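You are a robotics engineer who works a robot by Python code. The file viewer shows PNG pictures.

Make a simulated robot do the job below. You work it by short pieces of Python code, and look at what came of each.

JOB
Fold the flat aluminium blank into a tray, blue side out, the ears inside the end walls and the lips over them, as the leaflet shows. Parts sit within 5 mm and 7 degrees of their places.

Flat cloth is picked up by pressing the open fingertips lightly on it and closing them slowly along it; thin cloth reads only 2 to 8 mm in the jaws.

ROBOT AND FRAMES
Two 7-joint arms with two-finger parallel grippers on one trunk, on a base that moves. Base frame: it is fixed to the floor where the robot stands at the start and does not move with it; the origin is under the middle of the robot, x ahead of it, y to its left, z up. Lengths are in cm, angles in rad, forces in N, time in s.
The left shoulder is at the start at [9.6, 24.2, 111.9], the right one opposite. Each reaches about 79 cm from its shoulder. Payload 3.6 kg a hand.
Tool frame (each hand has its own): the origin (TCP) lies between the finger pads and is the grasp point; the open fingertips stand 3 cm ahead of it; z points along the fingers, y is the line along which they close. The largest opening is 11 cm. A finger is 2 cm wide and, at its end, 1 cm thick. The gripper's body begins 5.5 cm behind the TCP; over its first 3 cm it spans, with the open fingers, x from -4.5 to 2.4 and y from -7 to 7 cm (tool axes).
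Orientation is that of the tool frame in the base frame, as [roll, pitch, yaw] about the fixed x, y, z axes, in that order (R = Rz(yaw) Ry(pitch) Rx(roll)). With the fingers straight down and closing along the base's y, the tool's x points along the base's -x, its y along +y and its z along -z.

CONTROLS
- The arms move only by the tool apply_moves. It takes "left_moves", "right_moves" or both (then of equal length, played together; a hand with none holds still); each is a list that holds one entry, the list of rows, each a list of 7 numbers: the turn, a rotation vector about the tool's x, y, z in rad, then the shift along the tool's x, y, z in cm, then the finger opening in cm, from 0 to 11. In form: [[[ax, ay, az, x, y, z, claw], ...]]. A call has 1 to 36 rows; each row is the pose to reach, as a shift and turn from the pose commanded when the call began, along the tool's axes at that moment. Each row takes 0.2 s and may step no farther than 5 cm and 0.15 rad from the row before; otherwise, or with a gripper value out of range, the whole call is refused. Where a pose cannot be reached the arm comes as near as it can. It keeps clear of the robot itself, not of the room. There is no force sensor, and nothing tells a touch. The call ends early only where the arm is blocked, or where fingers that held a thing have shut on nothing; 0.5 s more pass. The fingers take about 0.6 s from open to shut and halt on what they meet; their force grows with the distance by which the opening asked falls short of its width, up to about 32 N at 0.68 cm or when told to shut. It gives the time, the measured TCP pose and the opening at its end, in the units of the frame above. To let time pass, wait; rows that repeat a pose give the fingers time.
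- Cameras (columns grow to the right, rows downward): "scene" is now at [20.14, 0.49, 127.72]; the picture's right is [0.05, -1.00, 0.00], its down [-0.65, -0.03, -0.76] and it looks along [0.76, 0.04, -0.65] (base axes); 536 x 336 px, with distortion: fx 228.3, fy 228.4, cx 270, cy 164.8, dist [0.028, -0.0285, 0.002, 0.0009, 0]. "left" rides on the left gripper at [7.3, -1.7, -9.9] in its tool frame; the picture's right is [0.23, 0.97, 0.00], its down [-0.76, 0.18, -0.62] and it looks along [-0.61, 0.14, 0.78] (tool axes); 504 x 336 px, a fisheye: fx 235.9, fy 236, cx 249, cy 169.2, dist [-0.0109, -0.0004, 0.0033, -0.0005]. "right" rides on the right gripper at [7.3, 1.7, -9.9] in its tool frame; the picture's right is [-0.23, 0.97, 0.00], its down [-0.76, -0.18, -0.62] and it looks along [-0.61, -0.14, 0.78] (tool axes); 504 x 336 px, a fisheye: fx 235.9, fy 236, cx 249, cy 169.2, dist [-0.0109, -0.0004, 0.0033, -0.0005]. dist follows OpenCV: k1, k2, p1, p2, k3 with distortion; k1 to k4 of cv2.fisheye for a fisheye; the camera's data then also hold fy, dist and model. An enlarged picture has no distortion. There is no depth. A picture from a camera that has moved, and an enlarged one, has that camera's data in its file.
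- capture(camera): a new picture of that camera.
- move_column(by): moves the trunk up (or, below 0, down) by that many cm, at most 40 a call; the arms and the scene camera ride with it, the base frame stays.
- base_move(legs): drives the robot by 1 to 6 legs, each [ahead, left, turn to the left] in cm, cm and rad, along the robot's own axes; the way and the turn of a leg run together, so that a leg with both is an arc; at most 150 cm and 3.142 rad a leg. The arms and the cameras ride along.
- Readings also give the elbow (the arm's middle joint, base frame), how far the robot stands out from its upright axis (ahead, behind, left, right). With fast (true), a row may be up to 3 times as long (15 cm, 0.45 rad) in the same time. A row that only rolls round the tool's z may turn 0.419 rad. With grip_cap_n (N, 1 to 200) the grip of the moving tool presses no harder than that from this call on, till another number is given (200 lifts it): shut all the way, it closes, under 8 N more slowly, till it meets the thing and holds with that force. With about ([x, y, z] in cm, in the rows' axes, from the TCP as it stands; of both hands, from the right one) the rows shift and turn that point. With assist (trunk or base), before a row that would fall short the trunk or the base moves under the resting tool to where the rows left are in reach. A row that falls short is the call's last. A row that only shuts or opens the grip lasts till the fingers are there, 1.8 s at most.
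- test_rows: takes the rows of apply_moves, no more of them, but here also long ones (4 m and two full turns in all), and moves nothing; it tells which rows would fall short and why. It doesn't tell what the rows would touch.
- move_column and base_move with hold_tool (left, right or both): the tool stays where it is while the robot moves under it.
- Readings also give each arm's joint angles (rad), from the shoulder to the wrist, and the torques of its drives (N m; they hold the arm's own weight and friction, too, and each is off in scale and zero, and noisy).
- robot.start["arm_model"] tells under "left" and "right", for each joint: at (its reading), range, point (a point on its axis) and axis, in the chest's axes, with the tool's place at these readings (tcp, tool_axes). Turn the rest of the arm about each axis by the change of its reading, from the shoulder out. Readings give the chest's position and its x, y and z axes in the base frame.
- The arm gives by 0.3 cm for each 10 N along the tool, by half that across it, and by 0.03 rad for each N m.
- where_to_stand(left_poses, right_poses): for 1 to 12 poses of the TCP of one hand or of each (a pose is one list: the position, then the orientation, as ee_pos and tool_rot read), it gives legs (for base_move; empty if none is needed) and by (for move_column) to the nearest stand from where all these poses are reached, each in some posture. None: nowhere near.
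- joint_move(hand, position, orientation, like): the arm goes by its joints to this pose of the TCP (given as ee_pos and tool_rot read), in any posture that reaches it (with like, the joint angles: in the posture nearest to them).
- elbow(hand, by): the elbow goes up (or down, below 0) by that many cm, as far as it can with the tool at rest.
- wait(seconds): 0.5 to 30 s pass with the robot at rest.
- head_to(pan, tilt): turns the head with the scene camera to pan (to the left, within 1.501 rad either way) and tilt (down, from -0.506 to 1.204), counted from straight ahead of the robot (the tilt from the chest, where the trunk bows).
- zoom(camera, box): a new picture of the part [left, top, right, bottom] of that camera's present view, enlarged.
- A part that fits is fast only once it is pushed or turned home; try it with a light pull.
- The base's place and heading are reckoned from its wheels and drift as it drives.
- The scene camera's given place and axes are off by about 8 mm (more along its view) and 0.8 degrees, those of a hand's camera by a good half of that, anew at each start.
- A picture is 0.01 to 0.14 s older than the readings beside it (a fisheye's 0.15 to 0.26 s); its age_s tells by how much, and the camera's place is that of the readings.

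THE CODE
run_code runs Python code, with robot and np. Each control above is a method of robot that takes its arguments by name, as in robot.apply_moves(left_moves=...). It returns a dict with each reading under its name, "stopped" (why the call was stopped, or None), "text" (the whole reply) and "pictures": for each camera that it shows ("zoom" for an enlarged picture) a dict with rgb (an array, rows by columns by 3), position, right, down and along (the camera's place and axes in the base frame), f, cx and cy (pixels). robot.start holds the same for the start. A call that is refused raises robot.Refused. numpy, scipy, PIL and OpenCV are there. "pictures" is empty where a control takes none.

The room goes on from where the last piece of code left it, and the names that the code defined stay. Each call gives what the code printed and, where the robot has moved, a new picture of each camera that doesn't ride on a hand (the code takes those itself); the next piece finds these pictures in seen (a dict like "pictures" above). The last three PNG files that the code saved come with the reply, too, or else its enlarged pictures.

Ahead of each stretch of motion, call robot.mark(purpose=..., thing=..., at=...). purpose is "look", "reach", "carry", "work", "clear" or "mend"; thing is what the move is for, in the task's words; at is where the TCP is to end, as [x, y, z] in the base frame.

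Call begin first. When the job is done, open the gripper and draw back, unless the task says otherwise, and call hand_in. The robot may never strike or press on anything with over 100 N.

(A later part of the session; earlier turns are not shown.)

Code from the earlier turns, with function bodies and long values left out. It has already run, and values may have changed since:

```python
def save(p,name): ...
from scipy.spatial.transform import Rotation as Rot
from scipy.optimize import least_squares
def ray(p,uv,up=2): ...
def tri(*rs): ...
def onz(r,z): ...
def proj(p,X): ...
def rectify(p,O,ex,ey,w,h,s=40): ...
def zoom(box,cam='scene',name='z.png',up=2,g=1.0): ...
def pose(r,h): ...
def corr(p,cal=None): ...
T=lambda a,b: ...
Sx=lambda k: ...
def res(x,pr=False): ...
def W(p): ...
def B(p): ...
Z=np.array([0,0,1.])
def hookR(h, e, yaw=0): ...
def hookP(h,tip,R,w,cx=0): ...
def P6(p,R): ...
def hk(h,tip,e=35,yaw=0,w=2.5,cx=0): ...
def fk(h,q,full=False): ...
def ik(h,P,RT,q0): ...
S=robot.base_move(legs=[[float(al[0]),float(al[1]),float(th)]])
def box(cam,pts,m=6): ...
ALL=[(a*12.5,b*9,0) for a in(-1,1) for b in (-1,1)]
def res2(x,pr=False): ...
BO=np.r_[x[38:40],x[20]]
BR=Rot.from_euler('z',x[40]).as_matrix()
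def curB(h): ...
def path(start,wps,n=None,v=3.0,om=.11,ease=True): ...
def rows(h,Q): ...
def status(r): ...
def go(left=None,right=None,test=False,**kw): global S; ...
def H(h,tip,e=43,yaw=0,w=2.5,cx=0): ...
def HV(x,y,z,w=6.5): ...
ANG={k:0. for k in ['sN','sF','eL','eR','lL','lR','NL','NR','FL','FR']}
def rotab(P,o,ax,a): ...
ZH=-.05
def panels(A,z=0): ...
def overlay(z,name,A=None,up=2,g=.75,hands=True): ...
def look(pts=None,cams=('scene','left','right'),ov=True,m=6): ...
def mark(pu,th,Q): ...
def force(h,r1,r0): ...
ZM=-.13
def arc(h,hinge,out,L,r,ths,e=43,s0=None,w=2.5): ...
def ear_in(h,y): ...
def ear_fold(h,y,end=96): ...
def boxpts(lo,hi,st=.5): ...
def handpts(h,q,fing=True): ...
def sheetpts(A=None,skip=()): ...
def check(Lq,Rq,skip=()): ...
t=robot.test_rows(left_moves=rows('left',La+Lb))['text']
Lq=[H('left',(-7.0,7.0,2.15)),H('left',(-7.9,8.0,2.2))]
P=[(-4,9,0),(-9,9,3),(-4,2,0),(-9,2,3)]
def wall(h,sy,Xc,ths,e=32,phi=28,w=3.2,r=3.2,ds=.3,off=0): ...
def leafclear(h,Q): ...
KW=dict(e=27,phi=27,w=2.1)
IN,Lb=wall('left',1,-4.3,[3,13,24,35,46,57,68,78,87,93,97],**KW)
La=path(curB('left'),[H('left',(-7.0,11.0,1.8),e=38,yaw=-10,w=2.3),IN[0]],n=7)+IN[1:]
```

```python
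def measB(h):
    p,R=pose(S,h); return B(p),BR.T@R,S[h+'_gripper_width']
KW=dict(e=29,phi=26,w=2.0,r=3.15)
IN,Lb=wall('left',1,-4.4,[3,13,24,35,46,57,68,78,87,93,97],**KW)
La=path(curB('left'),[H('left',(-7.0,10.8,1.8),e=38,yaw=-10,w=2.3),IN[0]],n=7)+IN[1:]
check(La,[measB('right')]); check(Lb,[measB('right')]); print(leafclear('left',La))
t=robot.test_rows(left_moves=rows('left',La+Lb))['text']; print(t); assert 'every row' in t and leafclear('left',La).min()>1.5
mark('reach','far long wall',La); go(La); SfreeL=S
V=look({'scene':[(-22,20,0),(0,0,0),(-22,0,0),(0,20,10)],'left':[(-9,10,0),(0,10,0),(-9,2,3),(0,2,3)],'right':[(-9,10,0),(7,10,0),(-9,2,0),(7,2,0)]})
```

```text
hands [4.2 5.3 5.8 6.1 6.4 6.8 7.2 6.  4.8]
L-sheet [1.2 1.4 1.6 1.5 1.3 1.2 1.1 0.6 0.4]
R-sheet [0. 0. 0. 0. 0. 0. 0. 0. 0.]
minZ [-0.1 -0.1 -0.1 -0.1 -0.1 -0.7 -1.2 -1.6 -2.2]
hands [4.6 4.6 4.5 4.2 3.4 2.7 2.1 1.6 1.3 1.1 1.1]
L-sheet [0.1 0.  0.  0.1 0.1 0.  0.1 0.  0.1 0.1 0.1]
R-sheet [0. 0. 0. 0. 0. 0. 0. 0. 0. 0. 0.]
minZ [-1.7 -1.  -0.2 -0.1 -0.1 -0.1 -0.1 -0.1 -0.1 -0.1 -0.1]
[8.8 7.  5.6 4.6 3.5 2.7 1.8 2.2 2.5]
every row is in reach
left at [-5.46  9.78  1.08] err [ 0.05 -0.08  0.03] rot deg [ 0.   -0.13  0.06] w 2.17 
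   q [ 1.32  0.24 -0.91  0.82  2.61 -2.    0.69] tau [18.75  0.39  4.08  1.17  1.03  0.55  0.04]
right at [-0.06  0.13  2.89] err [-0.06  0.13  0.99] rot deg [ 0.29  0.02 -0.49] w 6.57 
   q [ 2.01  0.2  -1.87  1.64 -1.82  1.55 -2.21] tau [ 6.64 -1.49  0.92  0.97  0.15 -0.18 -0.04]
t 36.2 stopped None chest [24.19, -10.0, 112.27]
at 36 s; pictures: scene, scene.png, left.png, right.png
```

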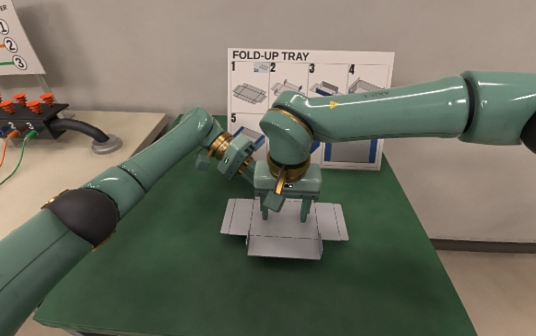

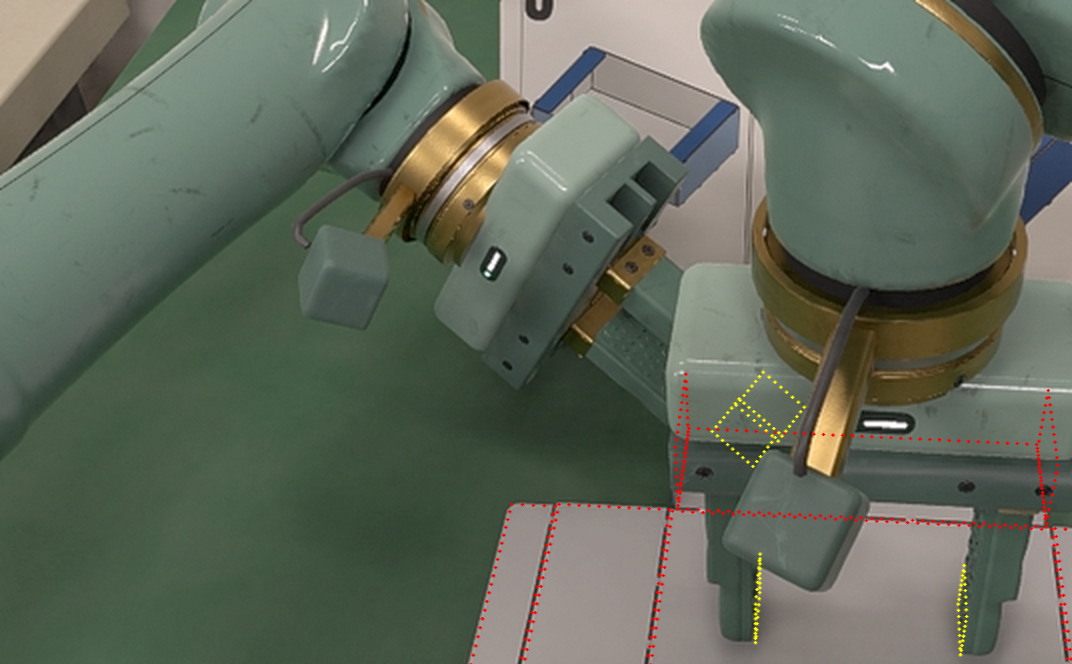

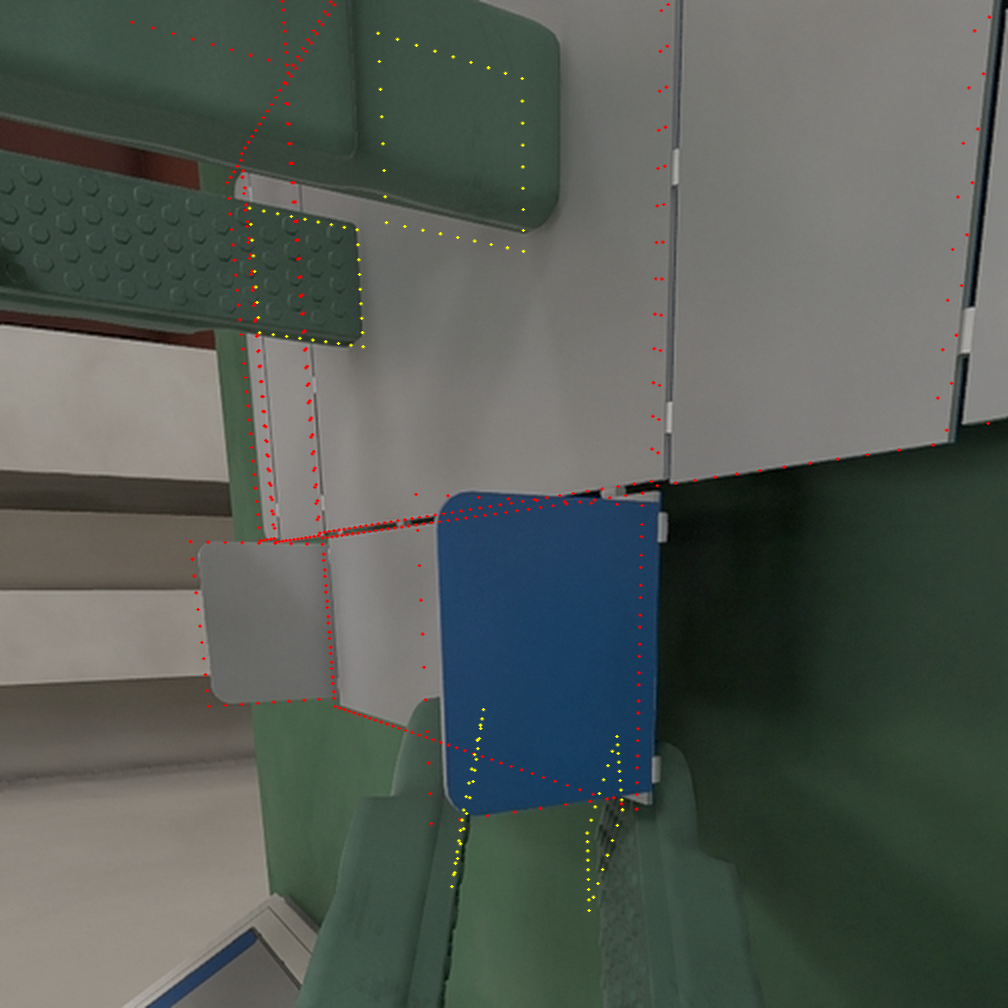

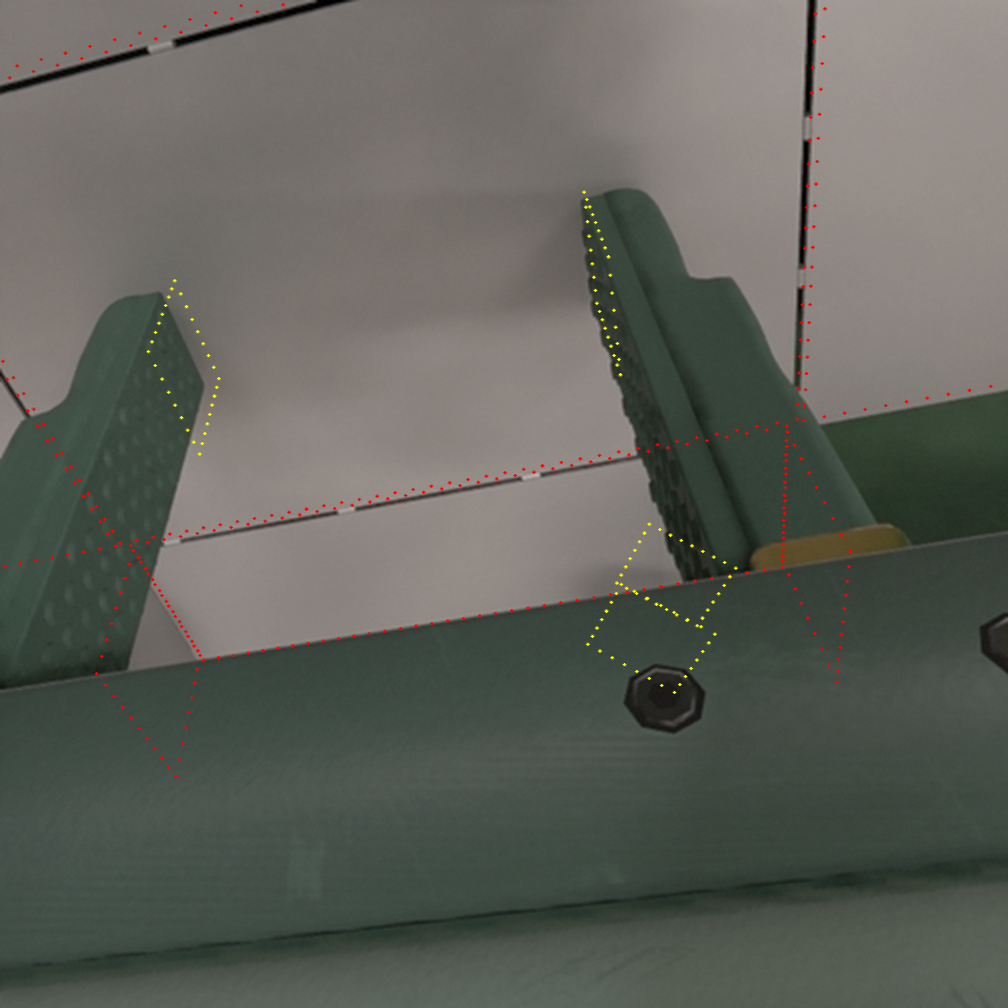

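```python
KW=dict(e=29,phi=26,w=2.17,r=3.1)
IN,Lb=wall('left',1,-4.4,[3,13,24,35,46,57,68,78,87,93,96],**KW)
mark('work','fold far long wall',Lb); go(Lb[:5]); print(force('left',S,SfreeL)); ANG['sF']=44
V=look({'scene':ALL,'left':[(-9,10,0),(0,10,0),(-9,2,3),(0,2,3)],'right':[(-9,10,0),(7,10,0),(-9,2,0),(7,2,0)]})
```

```text
left at [-5.88  8.64  4.19] err [-0.07  0.07 -0.19] rot deg [0.15 0.06 0.23] w 2.25 
   q [ 1.33  0.31 -0.91  1.    2.63 -1.96  0.79] tau [21.04 -0.5   6.27  2.03  2.05  0.68  0.12]
right at [-0.01  0.15  2.9 ] err [-0.01  0.15  1.  ] rot deg [0.23 0.03 0.37] w 6.57 
   q [ 2.01  0.2  -1.87  1.64 -1.82  1.55 -2.22] tau [ 6.2   0.62  0.27 -0.38 -0.26 -0.24  0.27]
t 37.4 stopped None chest [24.24, -9.98, 112.26]
(array([-2.4 , -2.02,  5.98]), array([-0.06, -1.14,  0.5 , -0.07, -0.07, -0.11,  0.08]))
at 37 s; pictures: scene, scene.png, left.png, right.png
```

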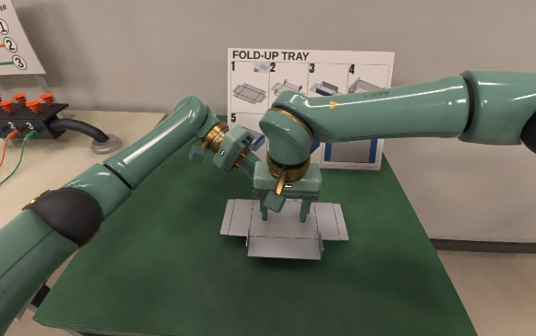

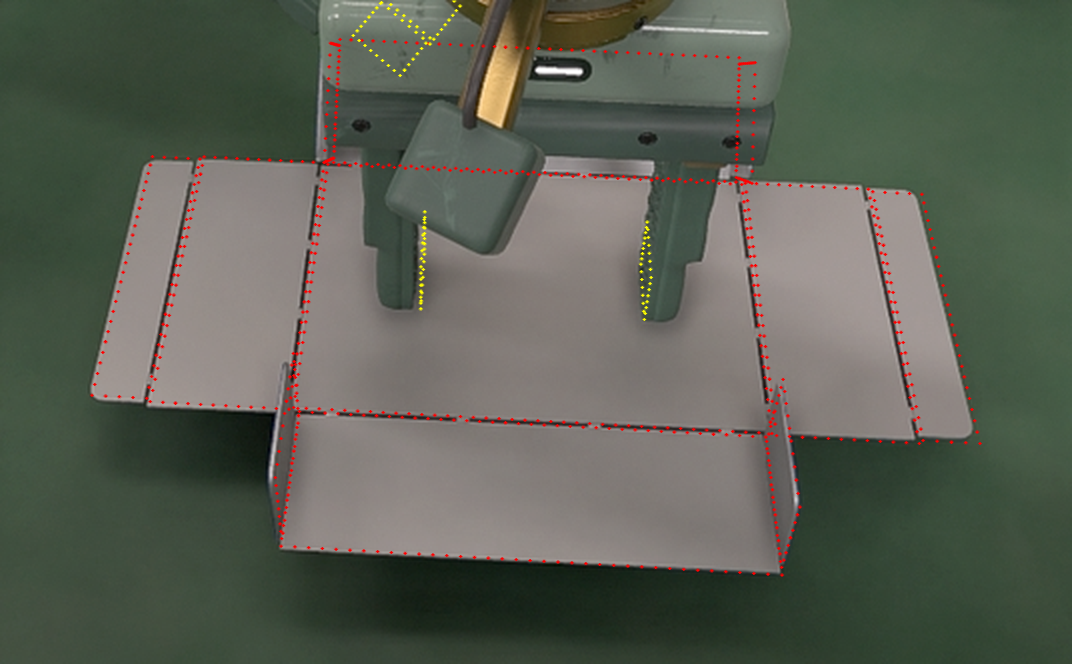

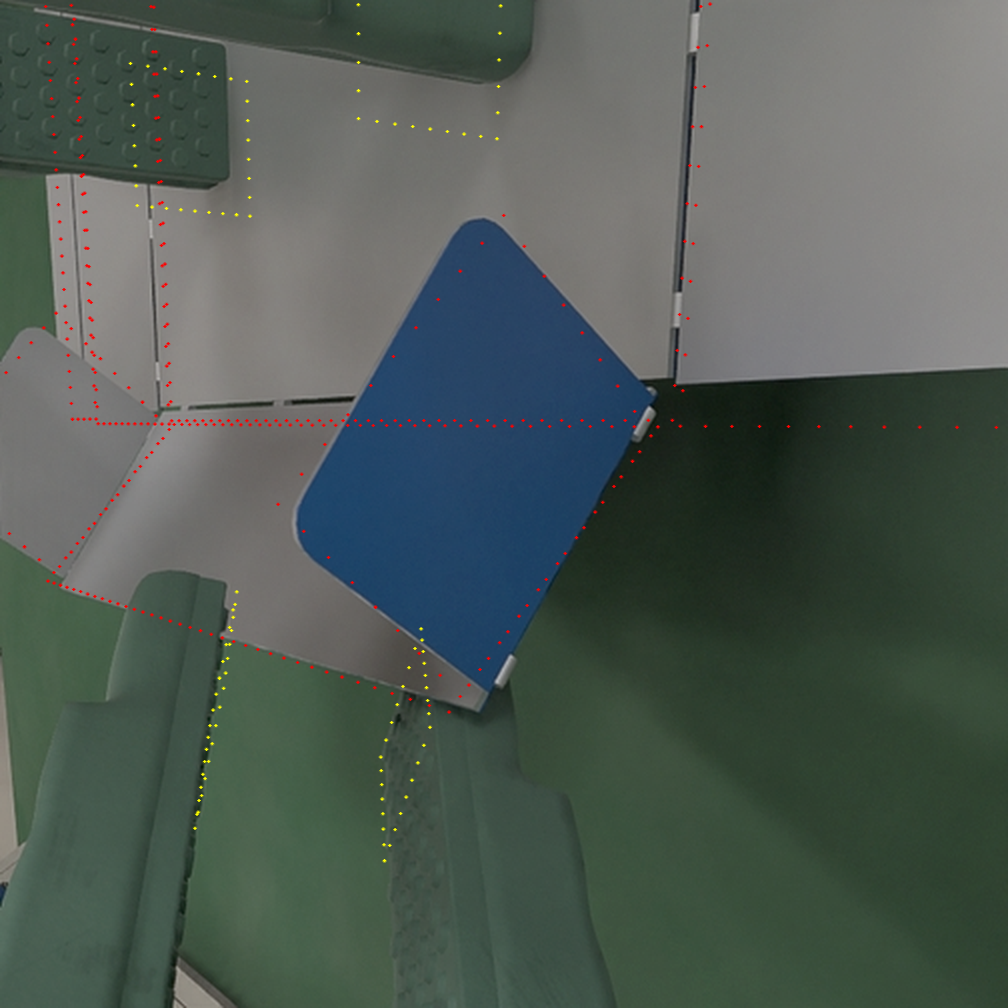

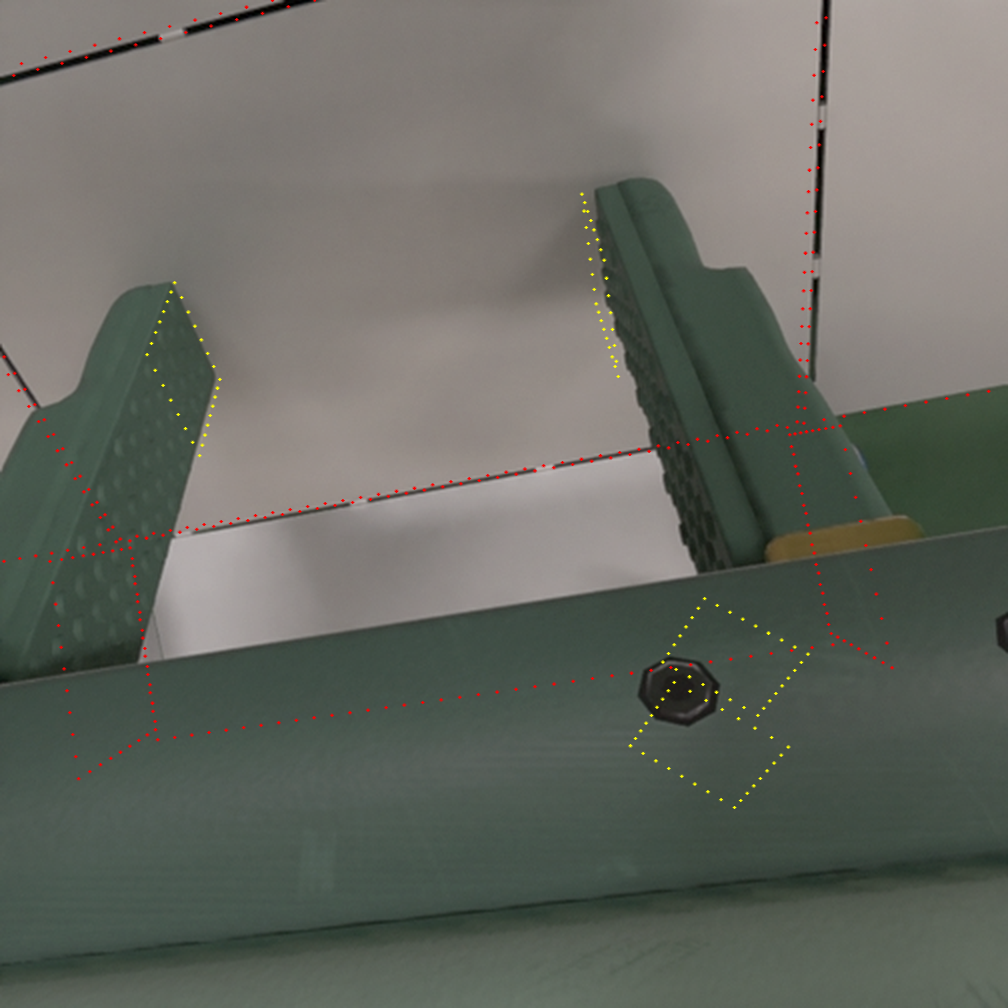

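```python
go(Lb[5:]); print(force('left',S,SfreeL)); ANG['sF']=90
PF={'scene':ALL,'left':[(-8,7,0),(0,7,4),(-8,0,0),(-6,0,4.5),(6,0,4)],'right':[(-9,10,0),(7,10,0),(-9,0,0),(8,0,3)]}
V=look(PF)
```

```text
left at [-5.97  6.28  5.4 ] err [-0.13  0.22  0.04] rot deg [ 0.49 -0.04  0.46] w 2.23 
   q [ 1.28  0.39 -0.9   1.2   2.61 -1.89  0.86] tau [16.23 -0.58  4.39  2.27  1.9   0.05  0.13]
right at [-0.04  0.11  2.9 ] err [-0.04  0.11  1.  ] rot deg [ 0.11 -0.03  0.66] w 6.58 
   q [ 2.01  0.2  -1.87  1.64 -1.82  1.55 -2.22] tau [ 6.29  0.52 -0.31 -0.75 -0.45 -0.21  0.39]
t 38.9 stopped None chest [24.23, -9.96, 112.27]
(array([-1.79, -6.29,  1.86]), array([-2.16, -0.45,  0.64, -0.25,  0.05, -0.02,  0.09]))
at 39 s; pictures: scene, scene.png, left.png, right.png
```

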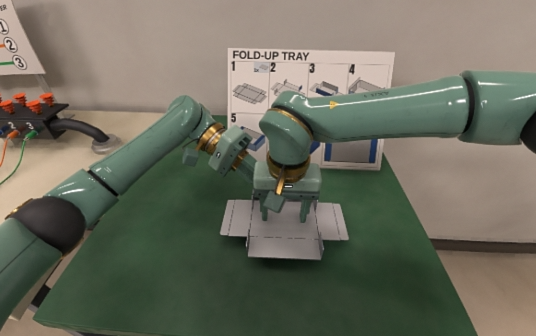

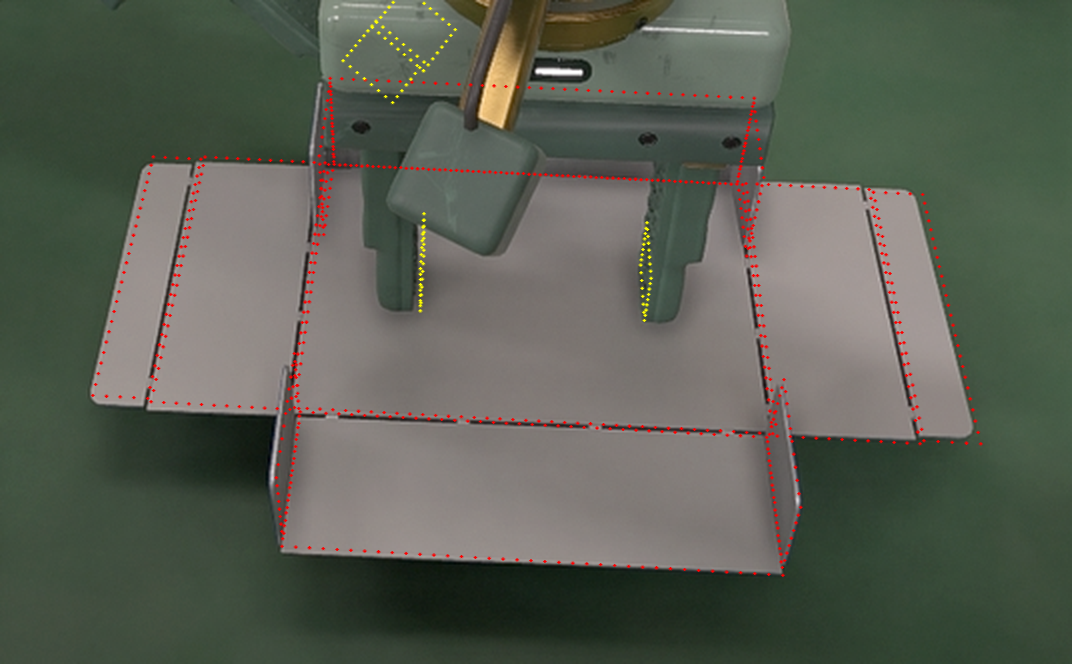

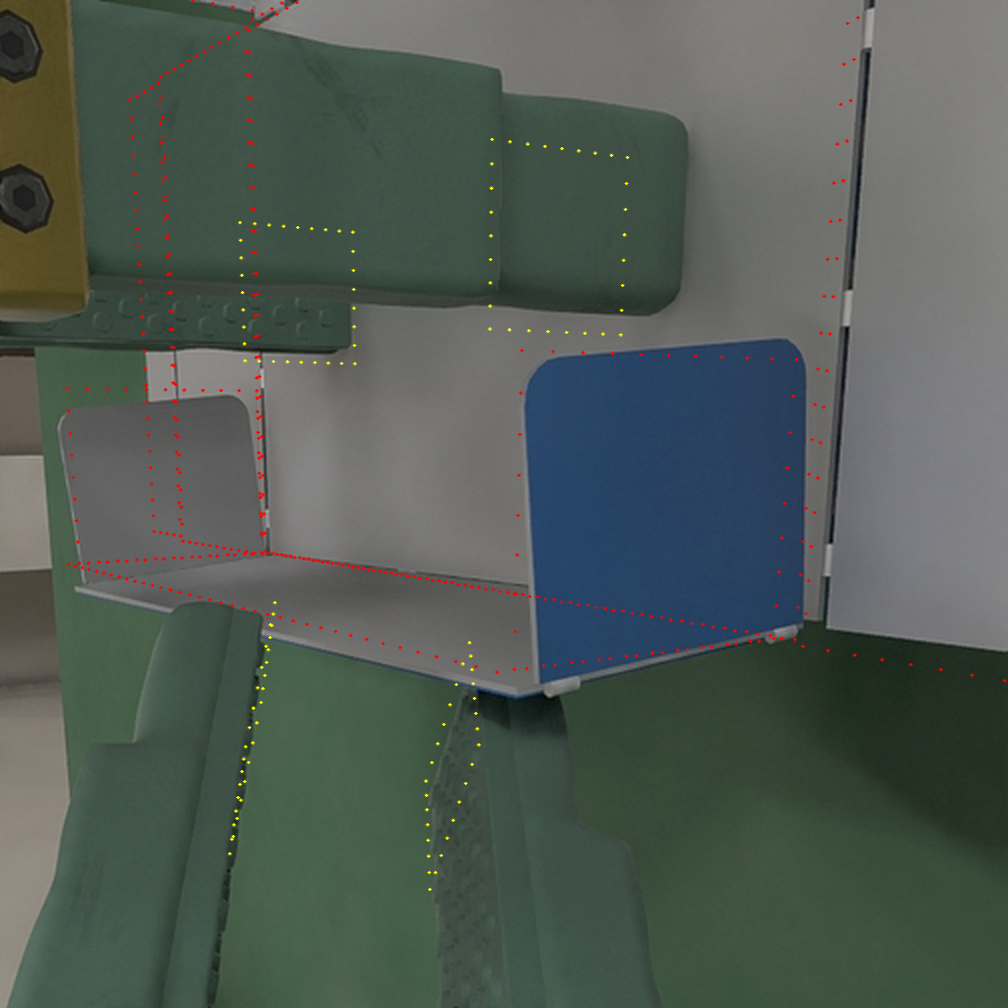

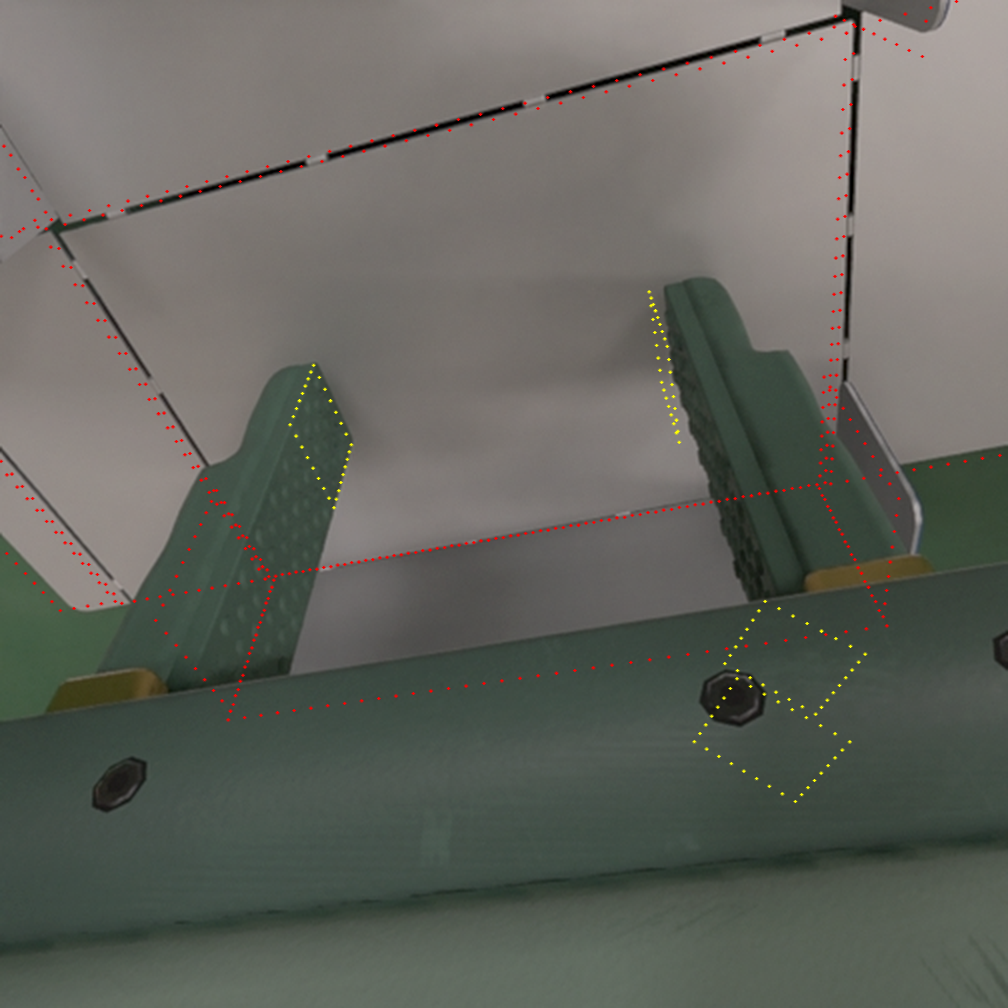

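```python
def fold(k,P,A):
    P=np.atleast_2d(np.array(P,float))
    if k=='floor': return P
    if k in('NL','NR','FL','FR'):
        sx=1 if k[1]=='R' else -1; return fold('s'+k[0],rotab(P,np.array([sx*6.48,0,ZH]),(0,-sx,0),A[k]),A)
    if k[0]=='s': sy=1 if k[1]=='F' else -1; return rotab(P,np.array([0,sy*4.5,ZH]),(sy,0,0),A[k])
    sx=1 if k[1]=='R' else -1
    if k[0]=='e': return rotab(P,np.array([sx*6.66,0,ZH]),(0,-sx,0),A[k])
    return fold('e'+k[1],rotab(P,np.array([sx*10.66,0,ZH]),(0,-sx,0),A[k]),A)
def fit(views,free):
    def f(x,pri=True):
        A=dict(ANG); A.update(zip(free,x[:len(free)])); r=[]
        for i,(z,picks) in enumerate(views):
            c=x[len(free)+6*i:][:6]; q=corr(z); Rr=Rot.from_rotvec(np.radians(c[3:])).as_matrix()
            for k,P,uv in picks:
                u=proj(q,(fold(k,P,A)@Rr.T+c[:3])@BR.T+BO)*2+.5
                if len(u)==1: r+=list((u[0]-uv)/2)
                else: d=(u[1]-u[0])/np.linalg.norm(u[1]-u[0]); w=np.array(uv)-u[0]; r.append((d[0]*w[1]-d[1]*w[0])/2)
            if pri: r+=list(c/[.2,.2,.12,.3,.3,.8])
        return np.array(r)
    s=least_squares(f,np.r_[[ANG[k] for k in free],np.zeros(6*len(views))]); sd=np.sqrt(np.diag(np.linalg.pinv(s.jac.T@s.jac)))
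    print({k:(round(float(a),1),round(float(b),1)) for k,a,b in zip(free,s.x,sd)}); print(s.x[len(free):].reshape(-1,6)); print(np.round(f(s.x,False)*2,0)); return s.x
fit([(V['left'],[('sF',(-6.42,8.5,0),(517,687)),('sF',(6.42,8.5,0),(76,587)),('eL',(-6.72,4.5,0),(827,627)),('floor',(6.6,4.44,0),(268,553)),
('eL',[(-7,4.5,0),(-9,4.5,0)],(1007,651)),('floor',[(6.66,0,0),(6.66,4,0)],(262,360)),('floor',(-6.66,3.78,0),(828,560)),('floor',(-6.66,1.26,0),(848,308)),('floor',(-6.66,-1.26,0),(869,28)),
('FL',[(-6.54,8.3,-.1),(-9,8.3,-.1)],(540,682)),('FL',[(-6.54,8.3,-.1),(-9,8.3,-.1)],(527,400)),('FL',[(-6.54,4.7,-.1),(-9,4.7,-.1)],(803,622)),('FL',[(-6.54,4.7,-.1),(-9,4.7,-.1)],(805,380)),
('FL',[(-9.48,4.7,-.1),(-9.48,8,-.1)],(560,358)),('FL',[(-9.48,4.7,-.1),(-9.48,8,-.1)],(775,339))])],['sF','FL']);
```

```text
{'sF': (84.9, 0.3), 'FL': (90.1, 0.6)}
[[-0.22 -0.11  0.    0.11 -0.16  1.06]]
[ 1.  1. -1. -1. -0.  1.  2.  0.  0. -0. -1. -0. -1. -0. -0.  1. -1.  1. -0. -1. -1. -1.]
at 39 s; pictures: none, as the robot has not moved
```

```python
IN,Lb=wall('left',1,-4.4,[100.5,104],**KW); go(Lb); print(force('left',S,SfreeL))
Vp=look(PF,cams=('left',)); overlay(Vp['left'],'a.png')
R=Lb[-1][1]; mk=lambda tip:(hookP('left',tip,R,2.17,cx=1),R,2.17)
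Lq=[mk((-4.5,4.9,3.0)),mk((-5.2,5.7,3.3))]; mark('clear','far long wall',Lq); go(Lq)
V=look(PF,cams=('scene','left'))
```

```text
left at [-5.95  6.02  5.45] err [-0.1   0.4   0.15] rot deg [ 0.41 -0.07  0.63] w 2.23 
   q [ 1.28  0.4  -0.9   1.23  2.61 -1.88  0.86] tau [14.5  -1.64  3.51  3.53  2.04 -0.14  0.2 ]
right at [ 0.05 -0.01  2.93] err [ 0.05 -0.01  1.03] rot deg [ 0.11 -0.03  0.66] w 6.58 
   q [ 2.01  0.2  -1.87  1.65 -1.82  1.55 -2.22] tau [ 7.18  1.27 -0.02 -0.85 -0.74 -0.38  0.38]
t 39.5 stopped None chest [24.21, -9.99, 112.23]
(array([ 0.03, -9.65,  0.55]), array([-2.69, -0.16,  0.86,  0.18, -0.04,  0.01,  0.16]))
left at [-6.64  7.44  5.75] err [ 0.01 -0.08  0.05] rot deg [-0.05 -0.1   0.12] w 2.19 
   q [ 1.32  0.36 -0.91  1.1   2.66 -1.95  0.84] tau [17.78 -0.02  5.62  0.85  0.87  0.58  0.02]
right at [ 0.05 -0.02  2.94] err [ 0.05 -0.02  1.04] rot deg [ 0.17 -0.09  0.26] w 6.58 
   q [ 2.01  0.2  -1.87  1.64 -1.82  1.55 -2.22] tau [ 6.64  0.37 -0.08 -0.32 -0.33 -0.09  0.33]
t 41.0 stopped None chest [24.24, -10.11, 112.27]
at 41 s; pictures: scene, a.png, scene.png, left.png
```

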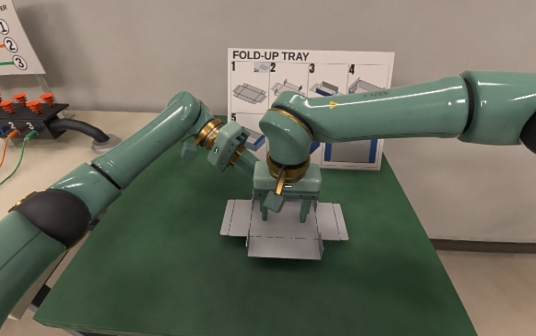

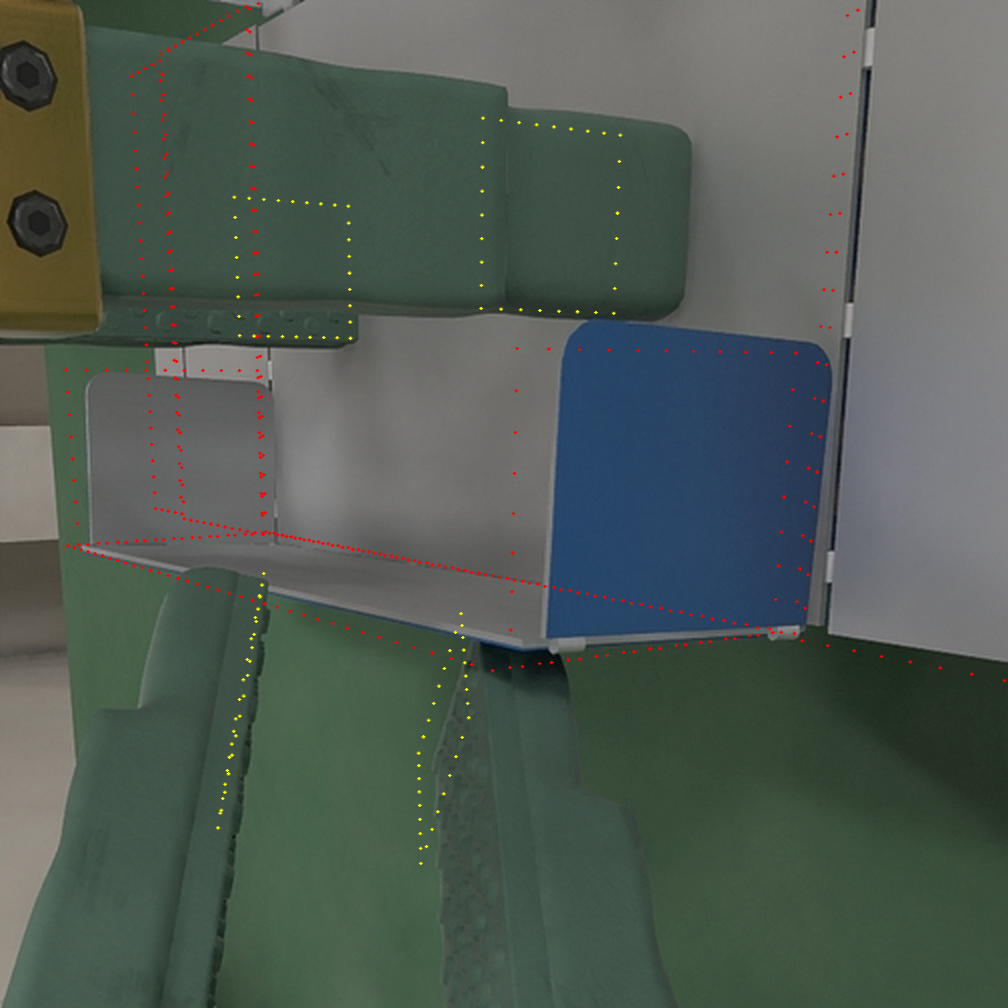

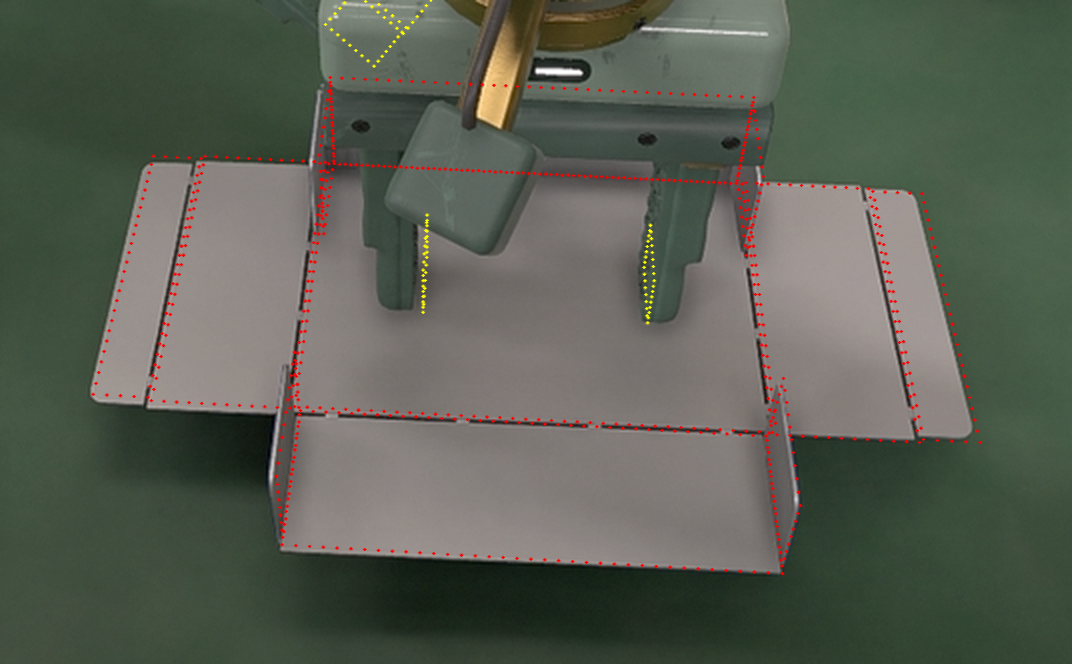

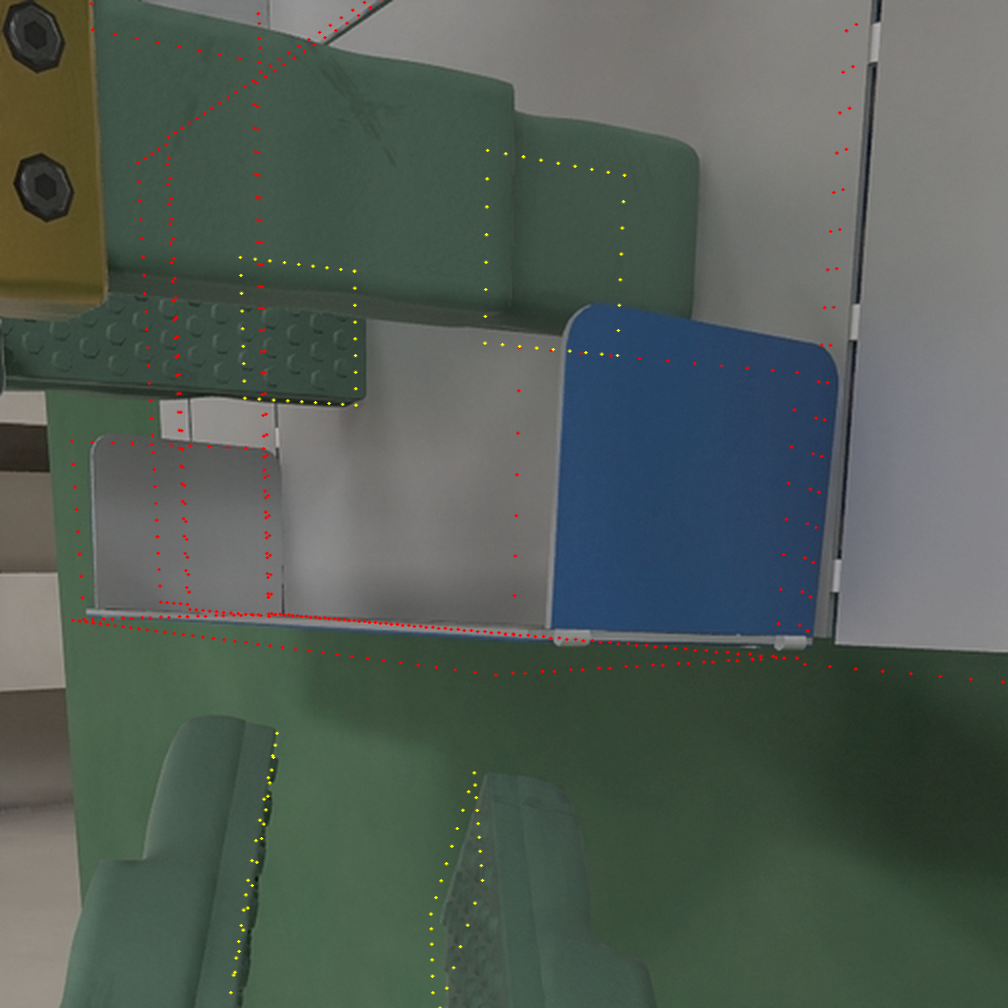

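```python
Lt=[(-6.54,8.3,-.1),(-9,8.3,-.1)]; Lbo=[(-6.54,4.7,-.1),(-9,4.7,-.1)]; Le=[(-9.48,4.7,-.1),(-9.48,8,-.1)]
fit([(V['left'],[('sF',(-6.42,8.5,0),(524,627)),('sF',(6.42,8.5,0),(87,609)),('eL',(-6.72,4.5,0),(835,643)),
('eL',[(-7,4.5,0),(-9,4.5,0)],(1007,653)),('floor',[(6.66,0,0),(6.66,4,0)],(277,415)),('floor',[(6.66,0,0),(6.66,4,0)],(283,600)),('floor',(-6.66,3.78,0),(837,576)),('floor',(-6.66,1.26,0),(855,321)),('floor',(-6.66,-1.26,0),(875,42)),
('FL',Lt,(552,620)),('FL',Lt,(567,350)),('FL',Lbo,(814,630)),('FL',Lbo,(838,385)),('FL',Le,(610,305)),('FL',Le,(815,344))])],['sF','FL'])
x=fit([(V['scene'],[('eL',(-10.6,-4.5,0),(148,407)),('eL',(-10.6,4.5,0),(196,161)),('eR',(10.6,4.5,0),(861,185)),('eR',(10.6,-4.5,0),(914,438)),('sN',(-6.42,-8.5,0),(282,550)),('sN',(6.42,-8.5,0),(783,572)),('floor',(-5.45,-4.5,0),(332,415)),('floor',(5.45,-4.5,0),(727,431))])],[])
```

```text
{'sF': (93.3, 0.3), 'FL': (90.6, 0.6)}
[[-0.18 -0.09 -0.17  0.07 -0.01  1.08]]
[ 3.  2. -1. -1.  0.  2.  0.  0.  1. -1. -0. -1.  1. -1. -0.  1.  1.  0.  0. -2. -1.]
{}
[[-0.14 -0.04 -0.02  0.05  0.05  0.96]]
[-1.  0.  1. -0. -0.  0.  2.  0. -1.  0. -1. -1.  0. -0.  0. -0.]
at 41 s; pictures: none, as the robot has not moved
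```

```python
def shift(dx,dy,dyaw):
    global BO,BR
    BO=BO+BR@[dx,dy,0]; BR=BR@Rot.from_euler('z',dyaw,degrees=True).as_matrix()
shift(-.14,-.06,1.0); ANG['sF']=93.3
G=lambda x,y,z,e=38,yaw=0,w=0.:H('left',(x,y,z),e=e,yaw=yaw,w=w)
La=path(curB('left'),[G(-5.6,5.8,5.3,33,-16,1.0),G(-5.4,3.2,5.3,37,-3,0),G(-4.2,2.8,3.65)],n=9)
Lb=[G(-4.2,3.25,3.65),G(-4.2,3.55,3.65),G(-4.2,3.7,3.65)]
check(La+Lb,[measB('right')]); go(La+Lb,test=True)
```

```text
hands [1.6 1.5 1.4 1.3 1.2 1.2 1.1 0.8 0.7 1.1 1.4 1.4]
L-sheet [1.5 1.4 1.2 0.9 0.7 0.7 0.7 0.3 0.4 0.  0.1 0.1]
R-sheet [0. 0. 0. 0. 0. 0. 0. 0. 0. 0. 0. 0.]
minZ [-0.1 -0.1 -0.1 -0.1 -0.1 -0.1 -0.1 -0.1 -0.1 -0.1 -0.1 -0.1]
12 every row is in reach
at 41 s; pictures: scene
```

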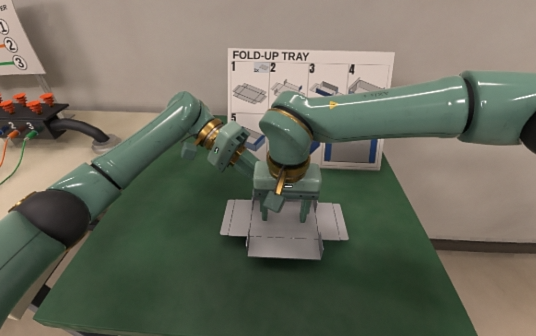

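```python
La=path(curB('left'),[G(-6.2,5.9,5.3,32,-18,0.6),G(-6.3,3.3,5.7,37,-3,0),G(-4.25,2.85,3.75)],n=9)
La=[(p,R,w) for (p,R,_),w in zip(La,[1.6,.8,0,0,0,0,0,0,0])]
check(La,[measB('right')])
mark('mend','far long wall, bent 3 degrees too far',La); go(La); SfreeL=S
PF={'scene':ALL,'left':[(-8,7,0),(0,7,4),(-8,0,0),(-6,0,4.5),(-8,5,5)],'right':[(-9,10,0),(0,10,0),(-9,0,0),(-8,0,5)]}
V=look(PF)
```

```text
hands [1.8 2.2 2.4 2.3 2.  1.7 1.6 0.9 0.7]
L-sheet [1.4 1.3 1.3 1.1 1.1 1.1 1.1 0.3 0.4]
R-sheet [0. 0. 0. 0. 0. 0. 0. 0. 0.]
minZ [-0.1 -0.1 -0.1 -0.1 -0.1 -0.1 -0.1 -0.1 -0.1]
left at [-6.49  2.63  5.67] err [ 0.12 -0.22  0.07] rot deg [ 0.06 -0.   -0.11] w 0.0 
   q [ 1.16  0.65 -0.9   1.81  2.06 -1.38  1.31] tau [14.42  1.92  6.82  0.7   0.53  0.78  0.03]
right at [0.2  0.05 2.94] err [ 0.06 -0.    1.04] rot deg [0.12 0.03 0.08] w 6.58 
   q [ 2.01  0.2  -1.87  1.64 -1.82  1.55 -2.21] tau [ 6.54  0.67  0.36  0.25 -0.28 -0.22  0.12]
t 43.2 stopped None chest [24.24, -10.11, 112.27]
at 43 s; pictures: scene, scene.png, left.png, right.png
```

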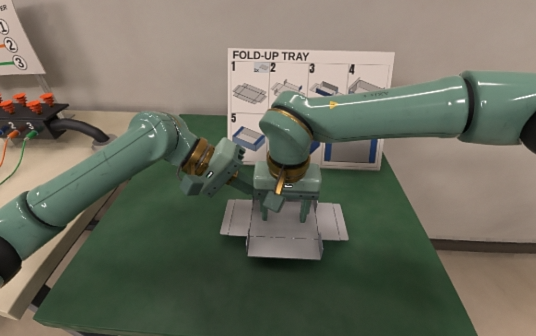

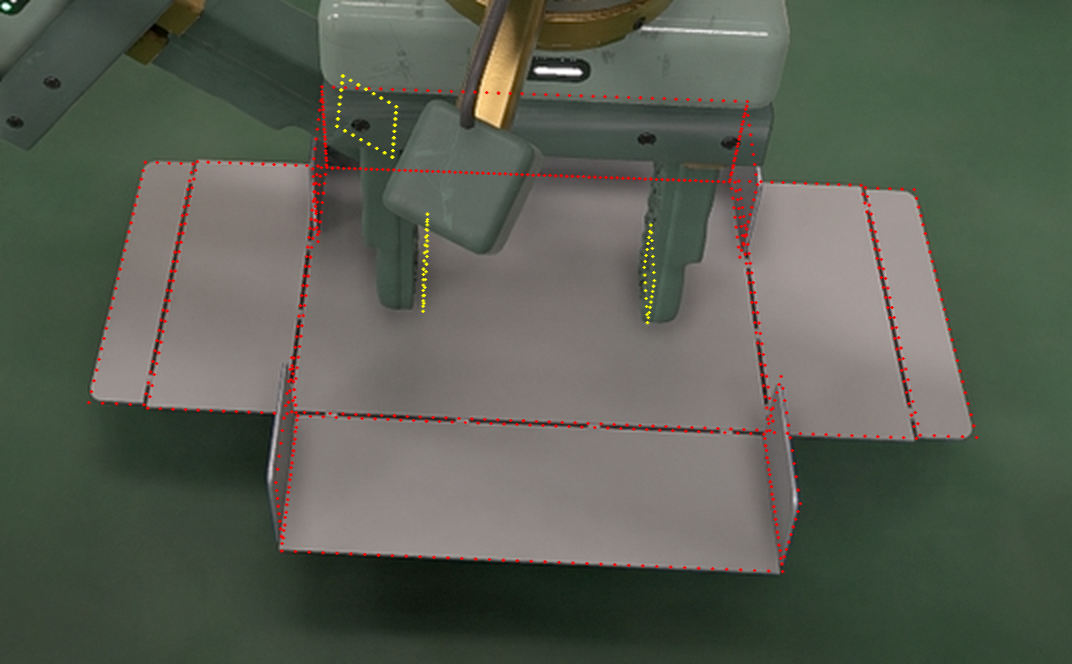

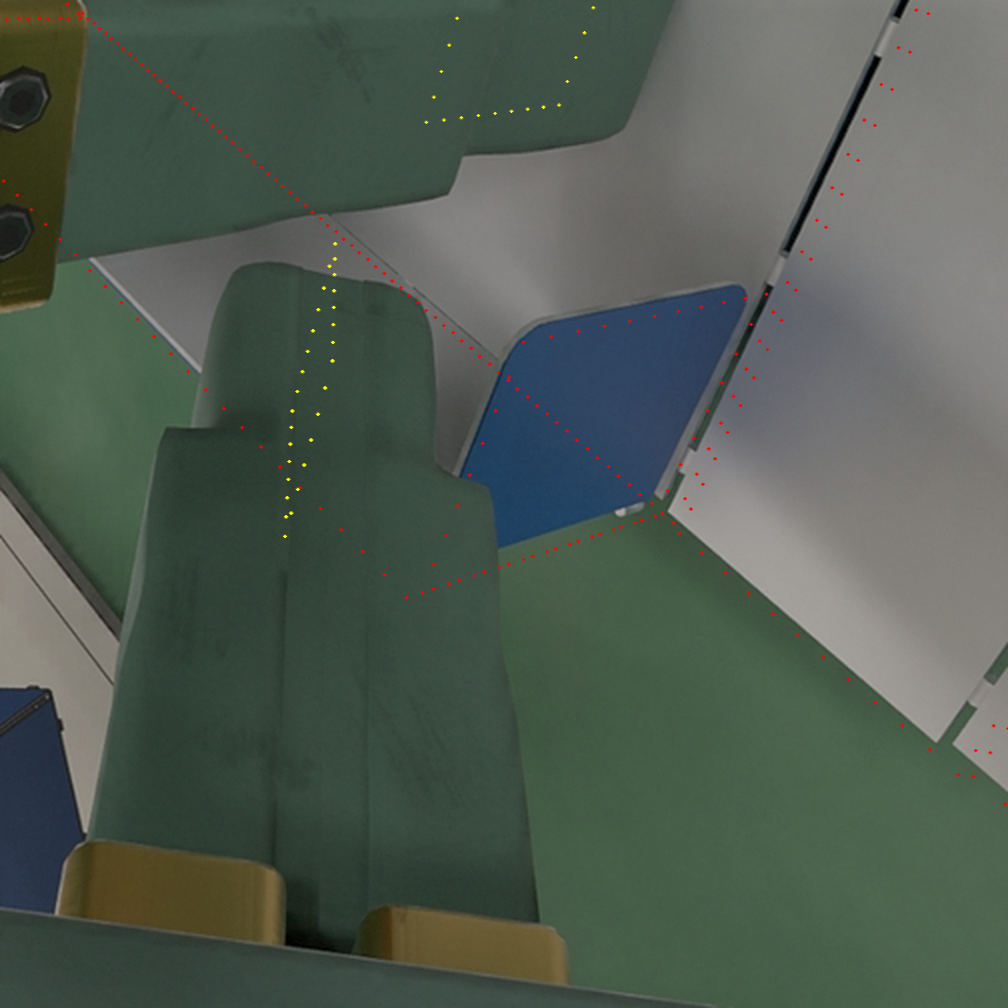

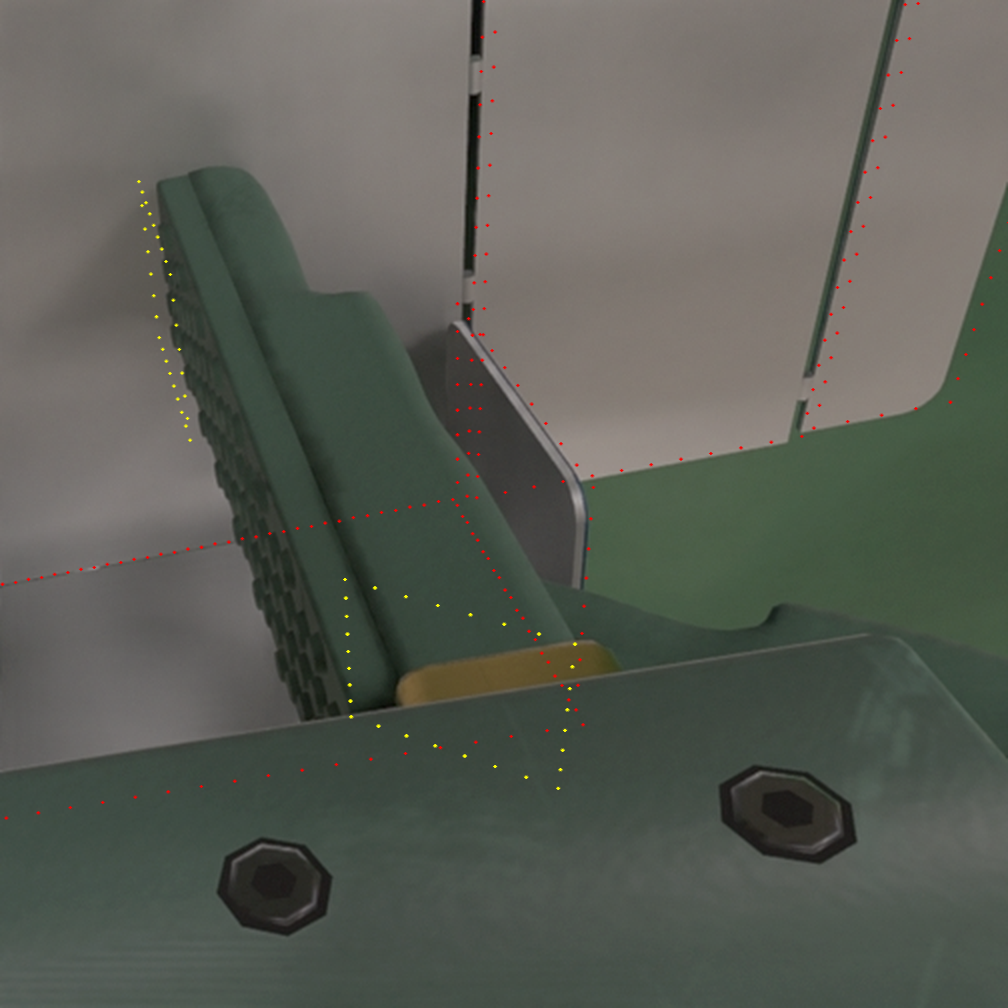

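```python
Lb=[G(-4.2,3.3,3.65),G(-4.2,3.58,3.65),G(-4.2,3.75,3.65)]
mark('mend','far long wall, bent 3 degrees too far',Lb); go(Lb); print(force('left',S,SfreeL)); ANG['sF']=90
PF={'scene':[(3,0,0),(10,0,0),(3,5,5),(10,5,5)],'left':[(-11,5,0),(7,5,4),(-8,0,0),(7,0,4.5),(-8,5,5)]}
V=look(PF,cams=('scene','left'))
```

```text
left at [-6.35  3.68  5.53] err [ 0.22 -0.07  0.03] rot deg [-0.06 -0.   -0.34] w 0.0 
   q [ 1.17  0.63 -0.9   1.77  2.08 -1.39  1.28] tau [16.93  2.23  8.67 -1.67 -0.34  0.98  0.02]
right at [0.21 0.07 2.94] err [0.06 0.01 1.04] rot deg [ 0.29  0.03 -0.26] w 6.58 
   q [ 2.01  0.2  -1.87  1.64 -1.82  1.55 -2.21] tau [ 6.86 -0.72  0.58  0.47  0.01  0.15  0.02]
t 44.1 stopped None chest [24.19, -10.13, 112.27]
(array([-1.32,  6.18,  1.11]), array([ 0.87, -1.25,  0.04, -0.5 ,  0.1 , -0.14, -0.01]))
at 44 s; pictures: scene, scene.png, left.png
```

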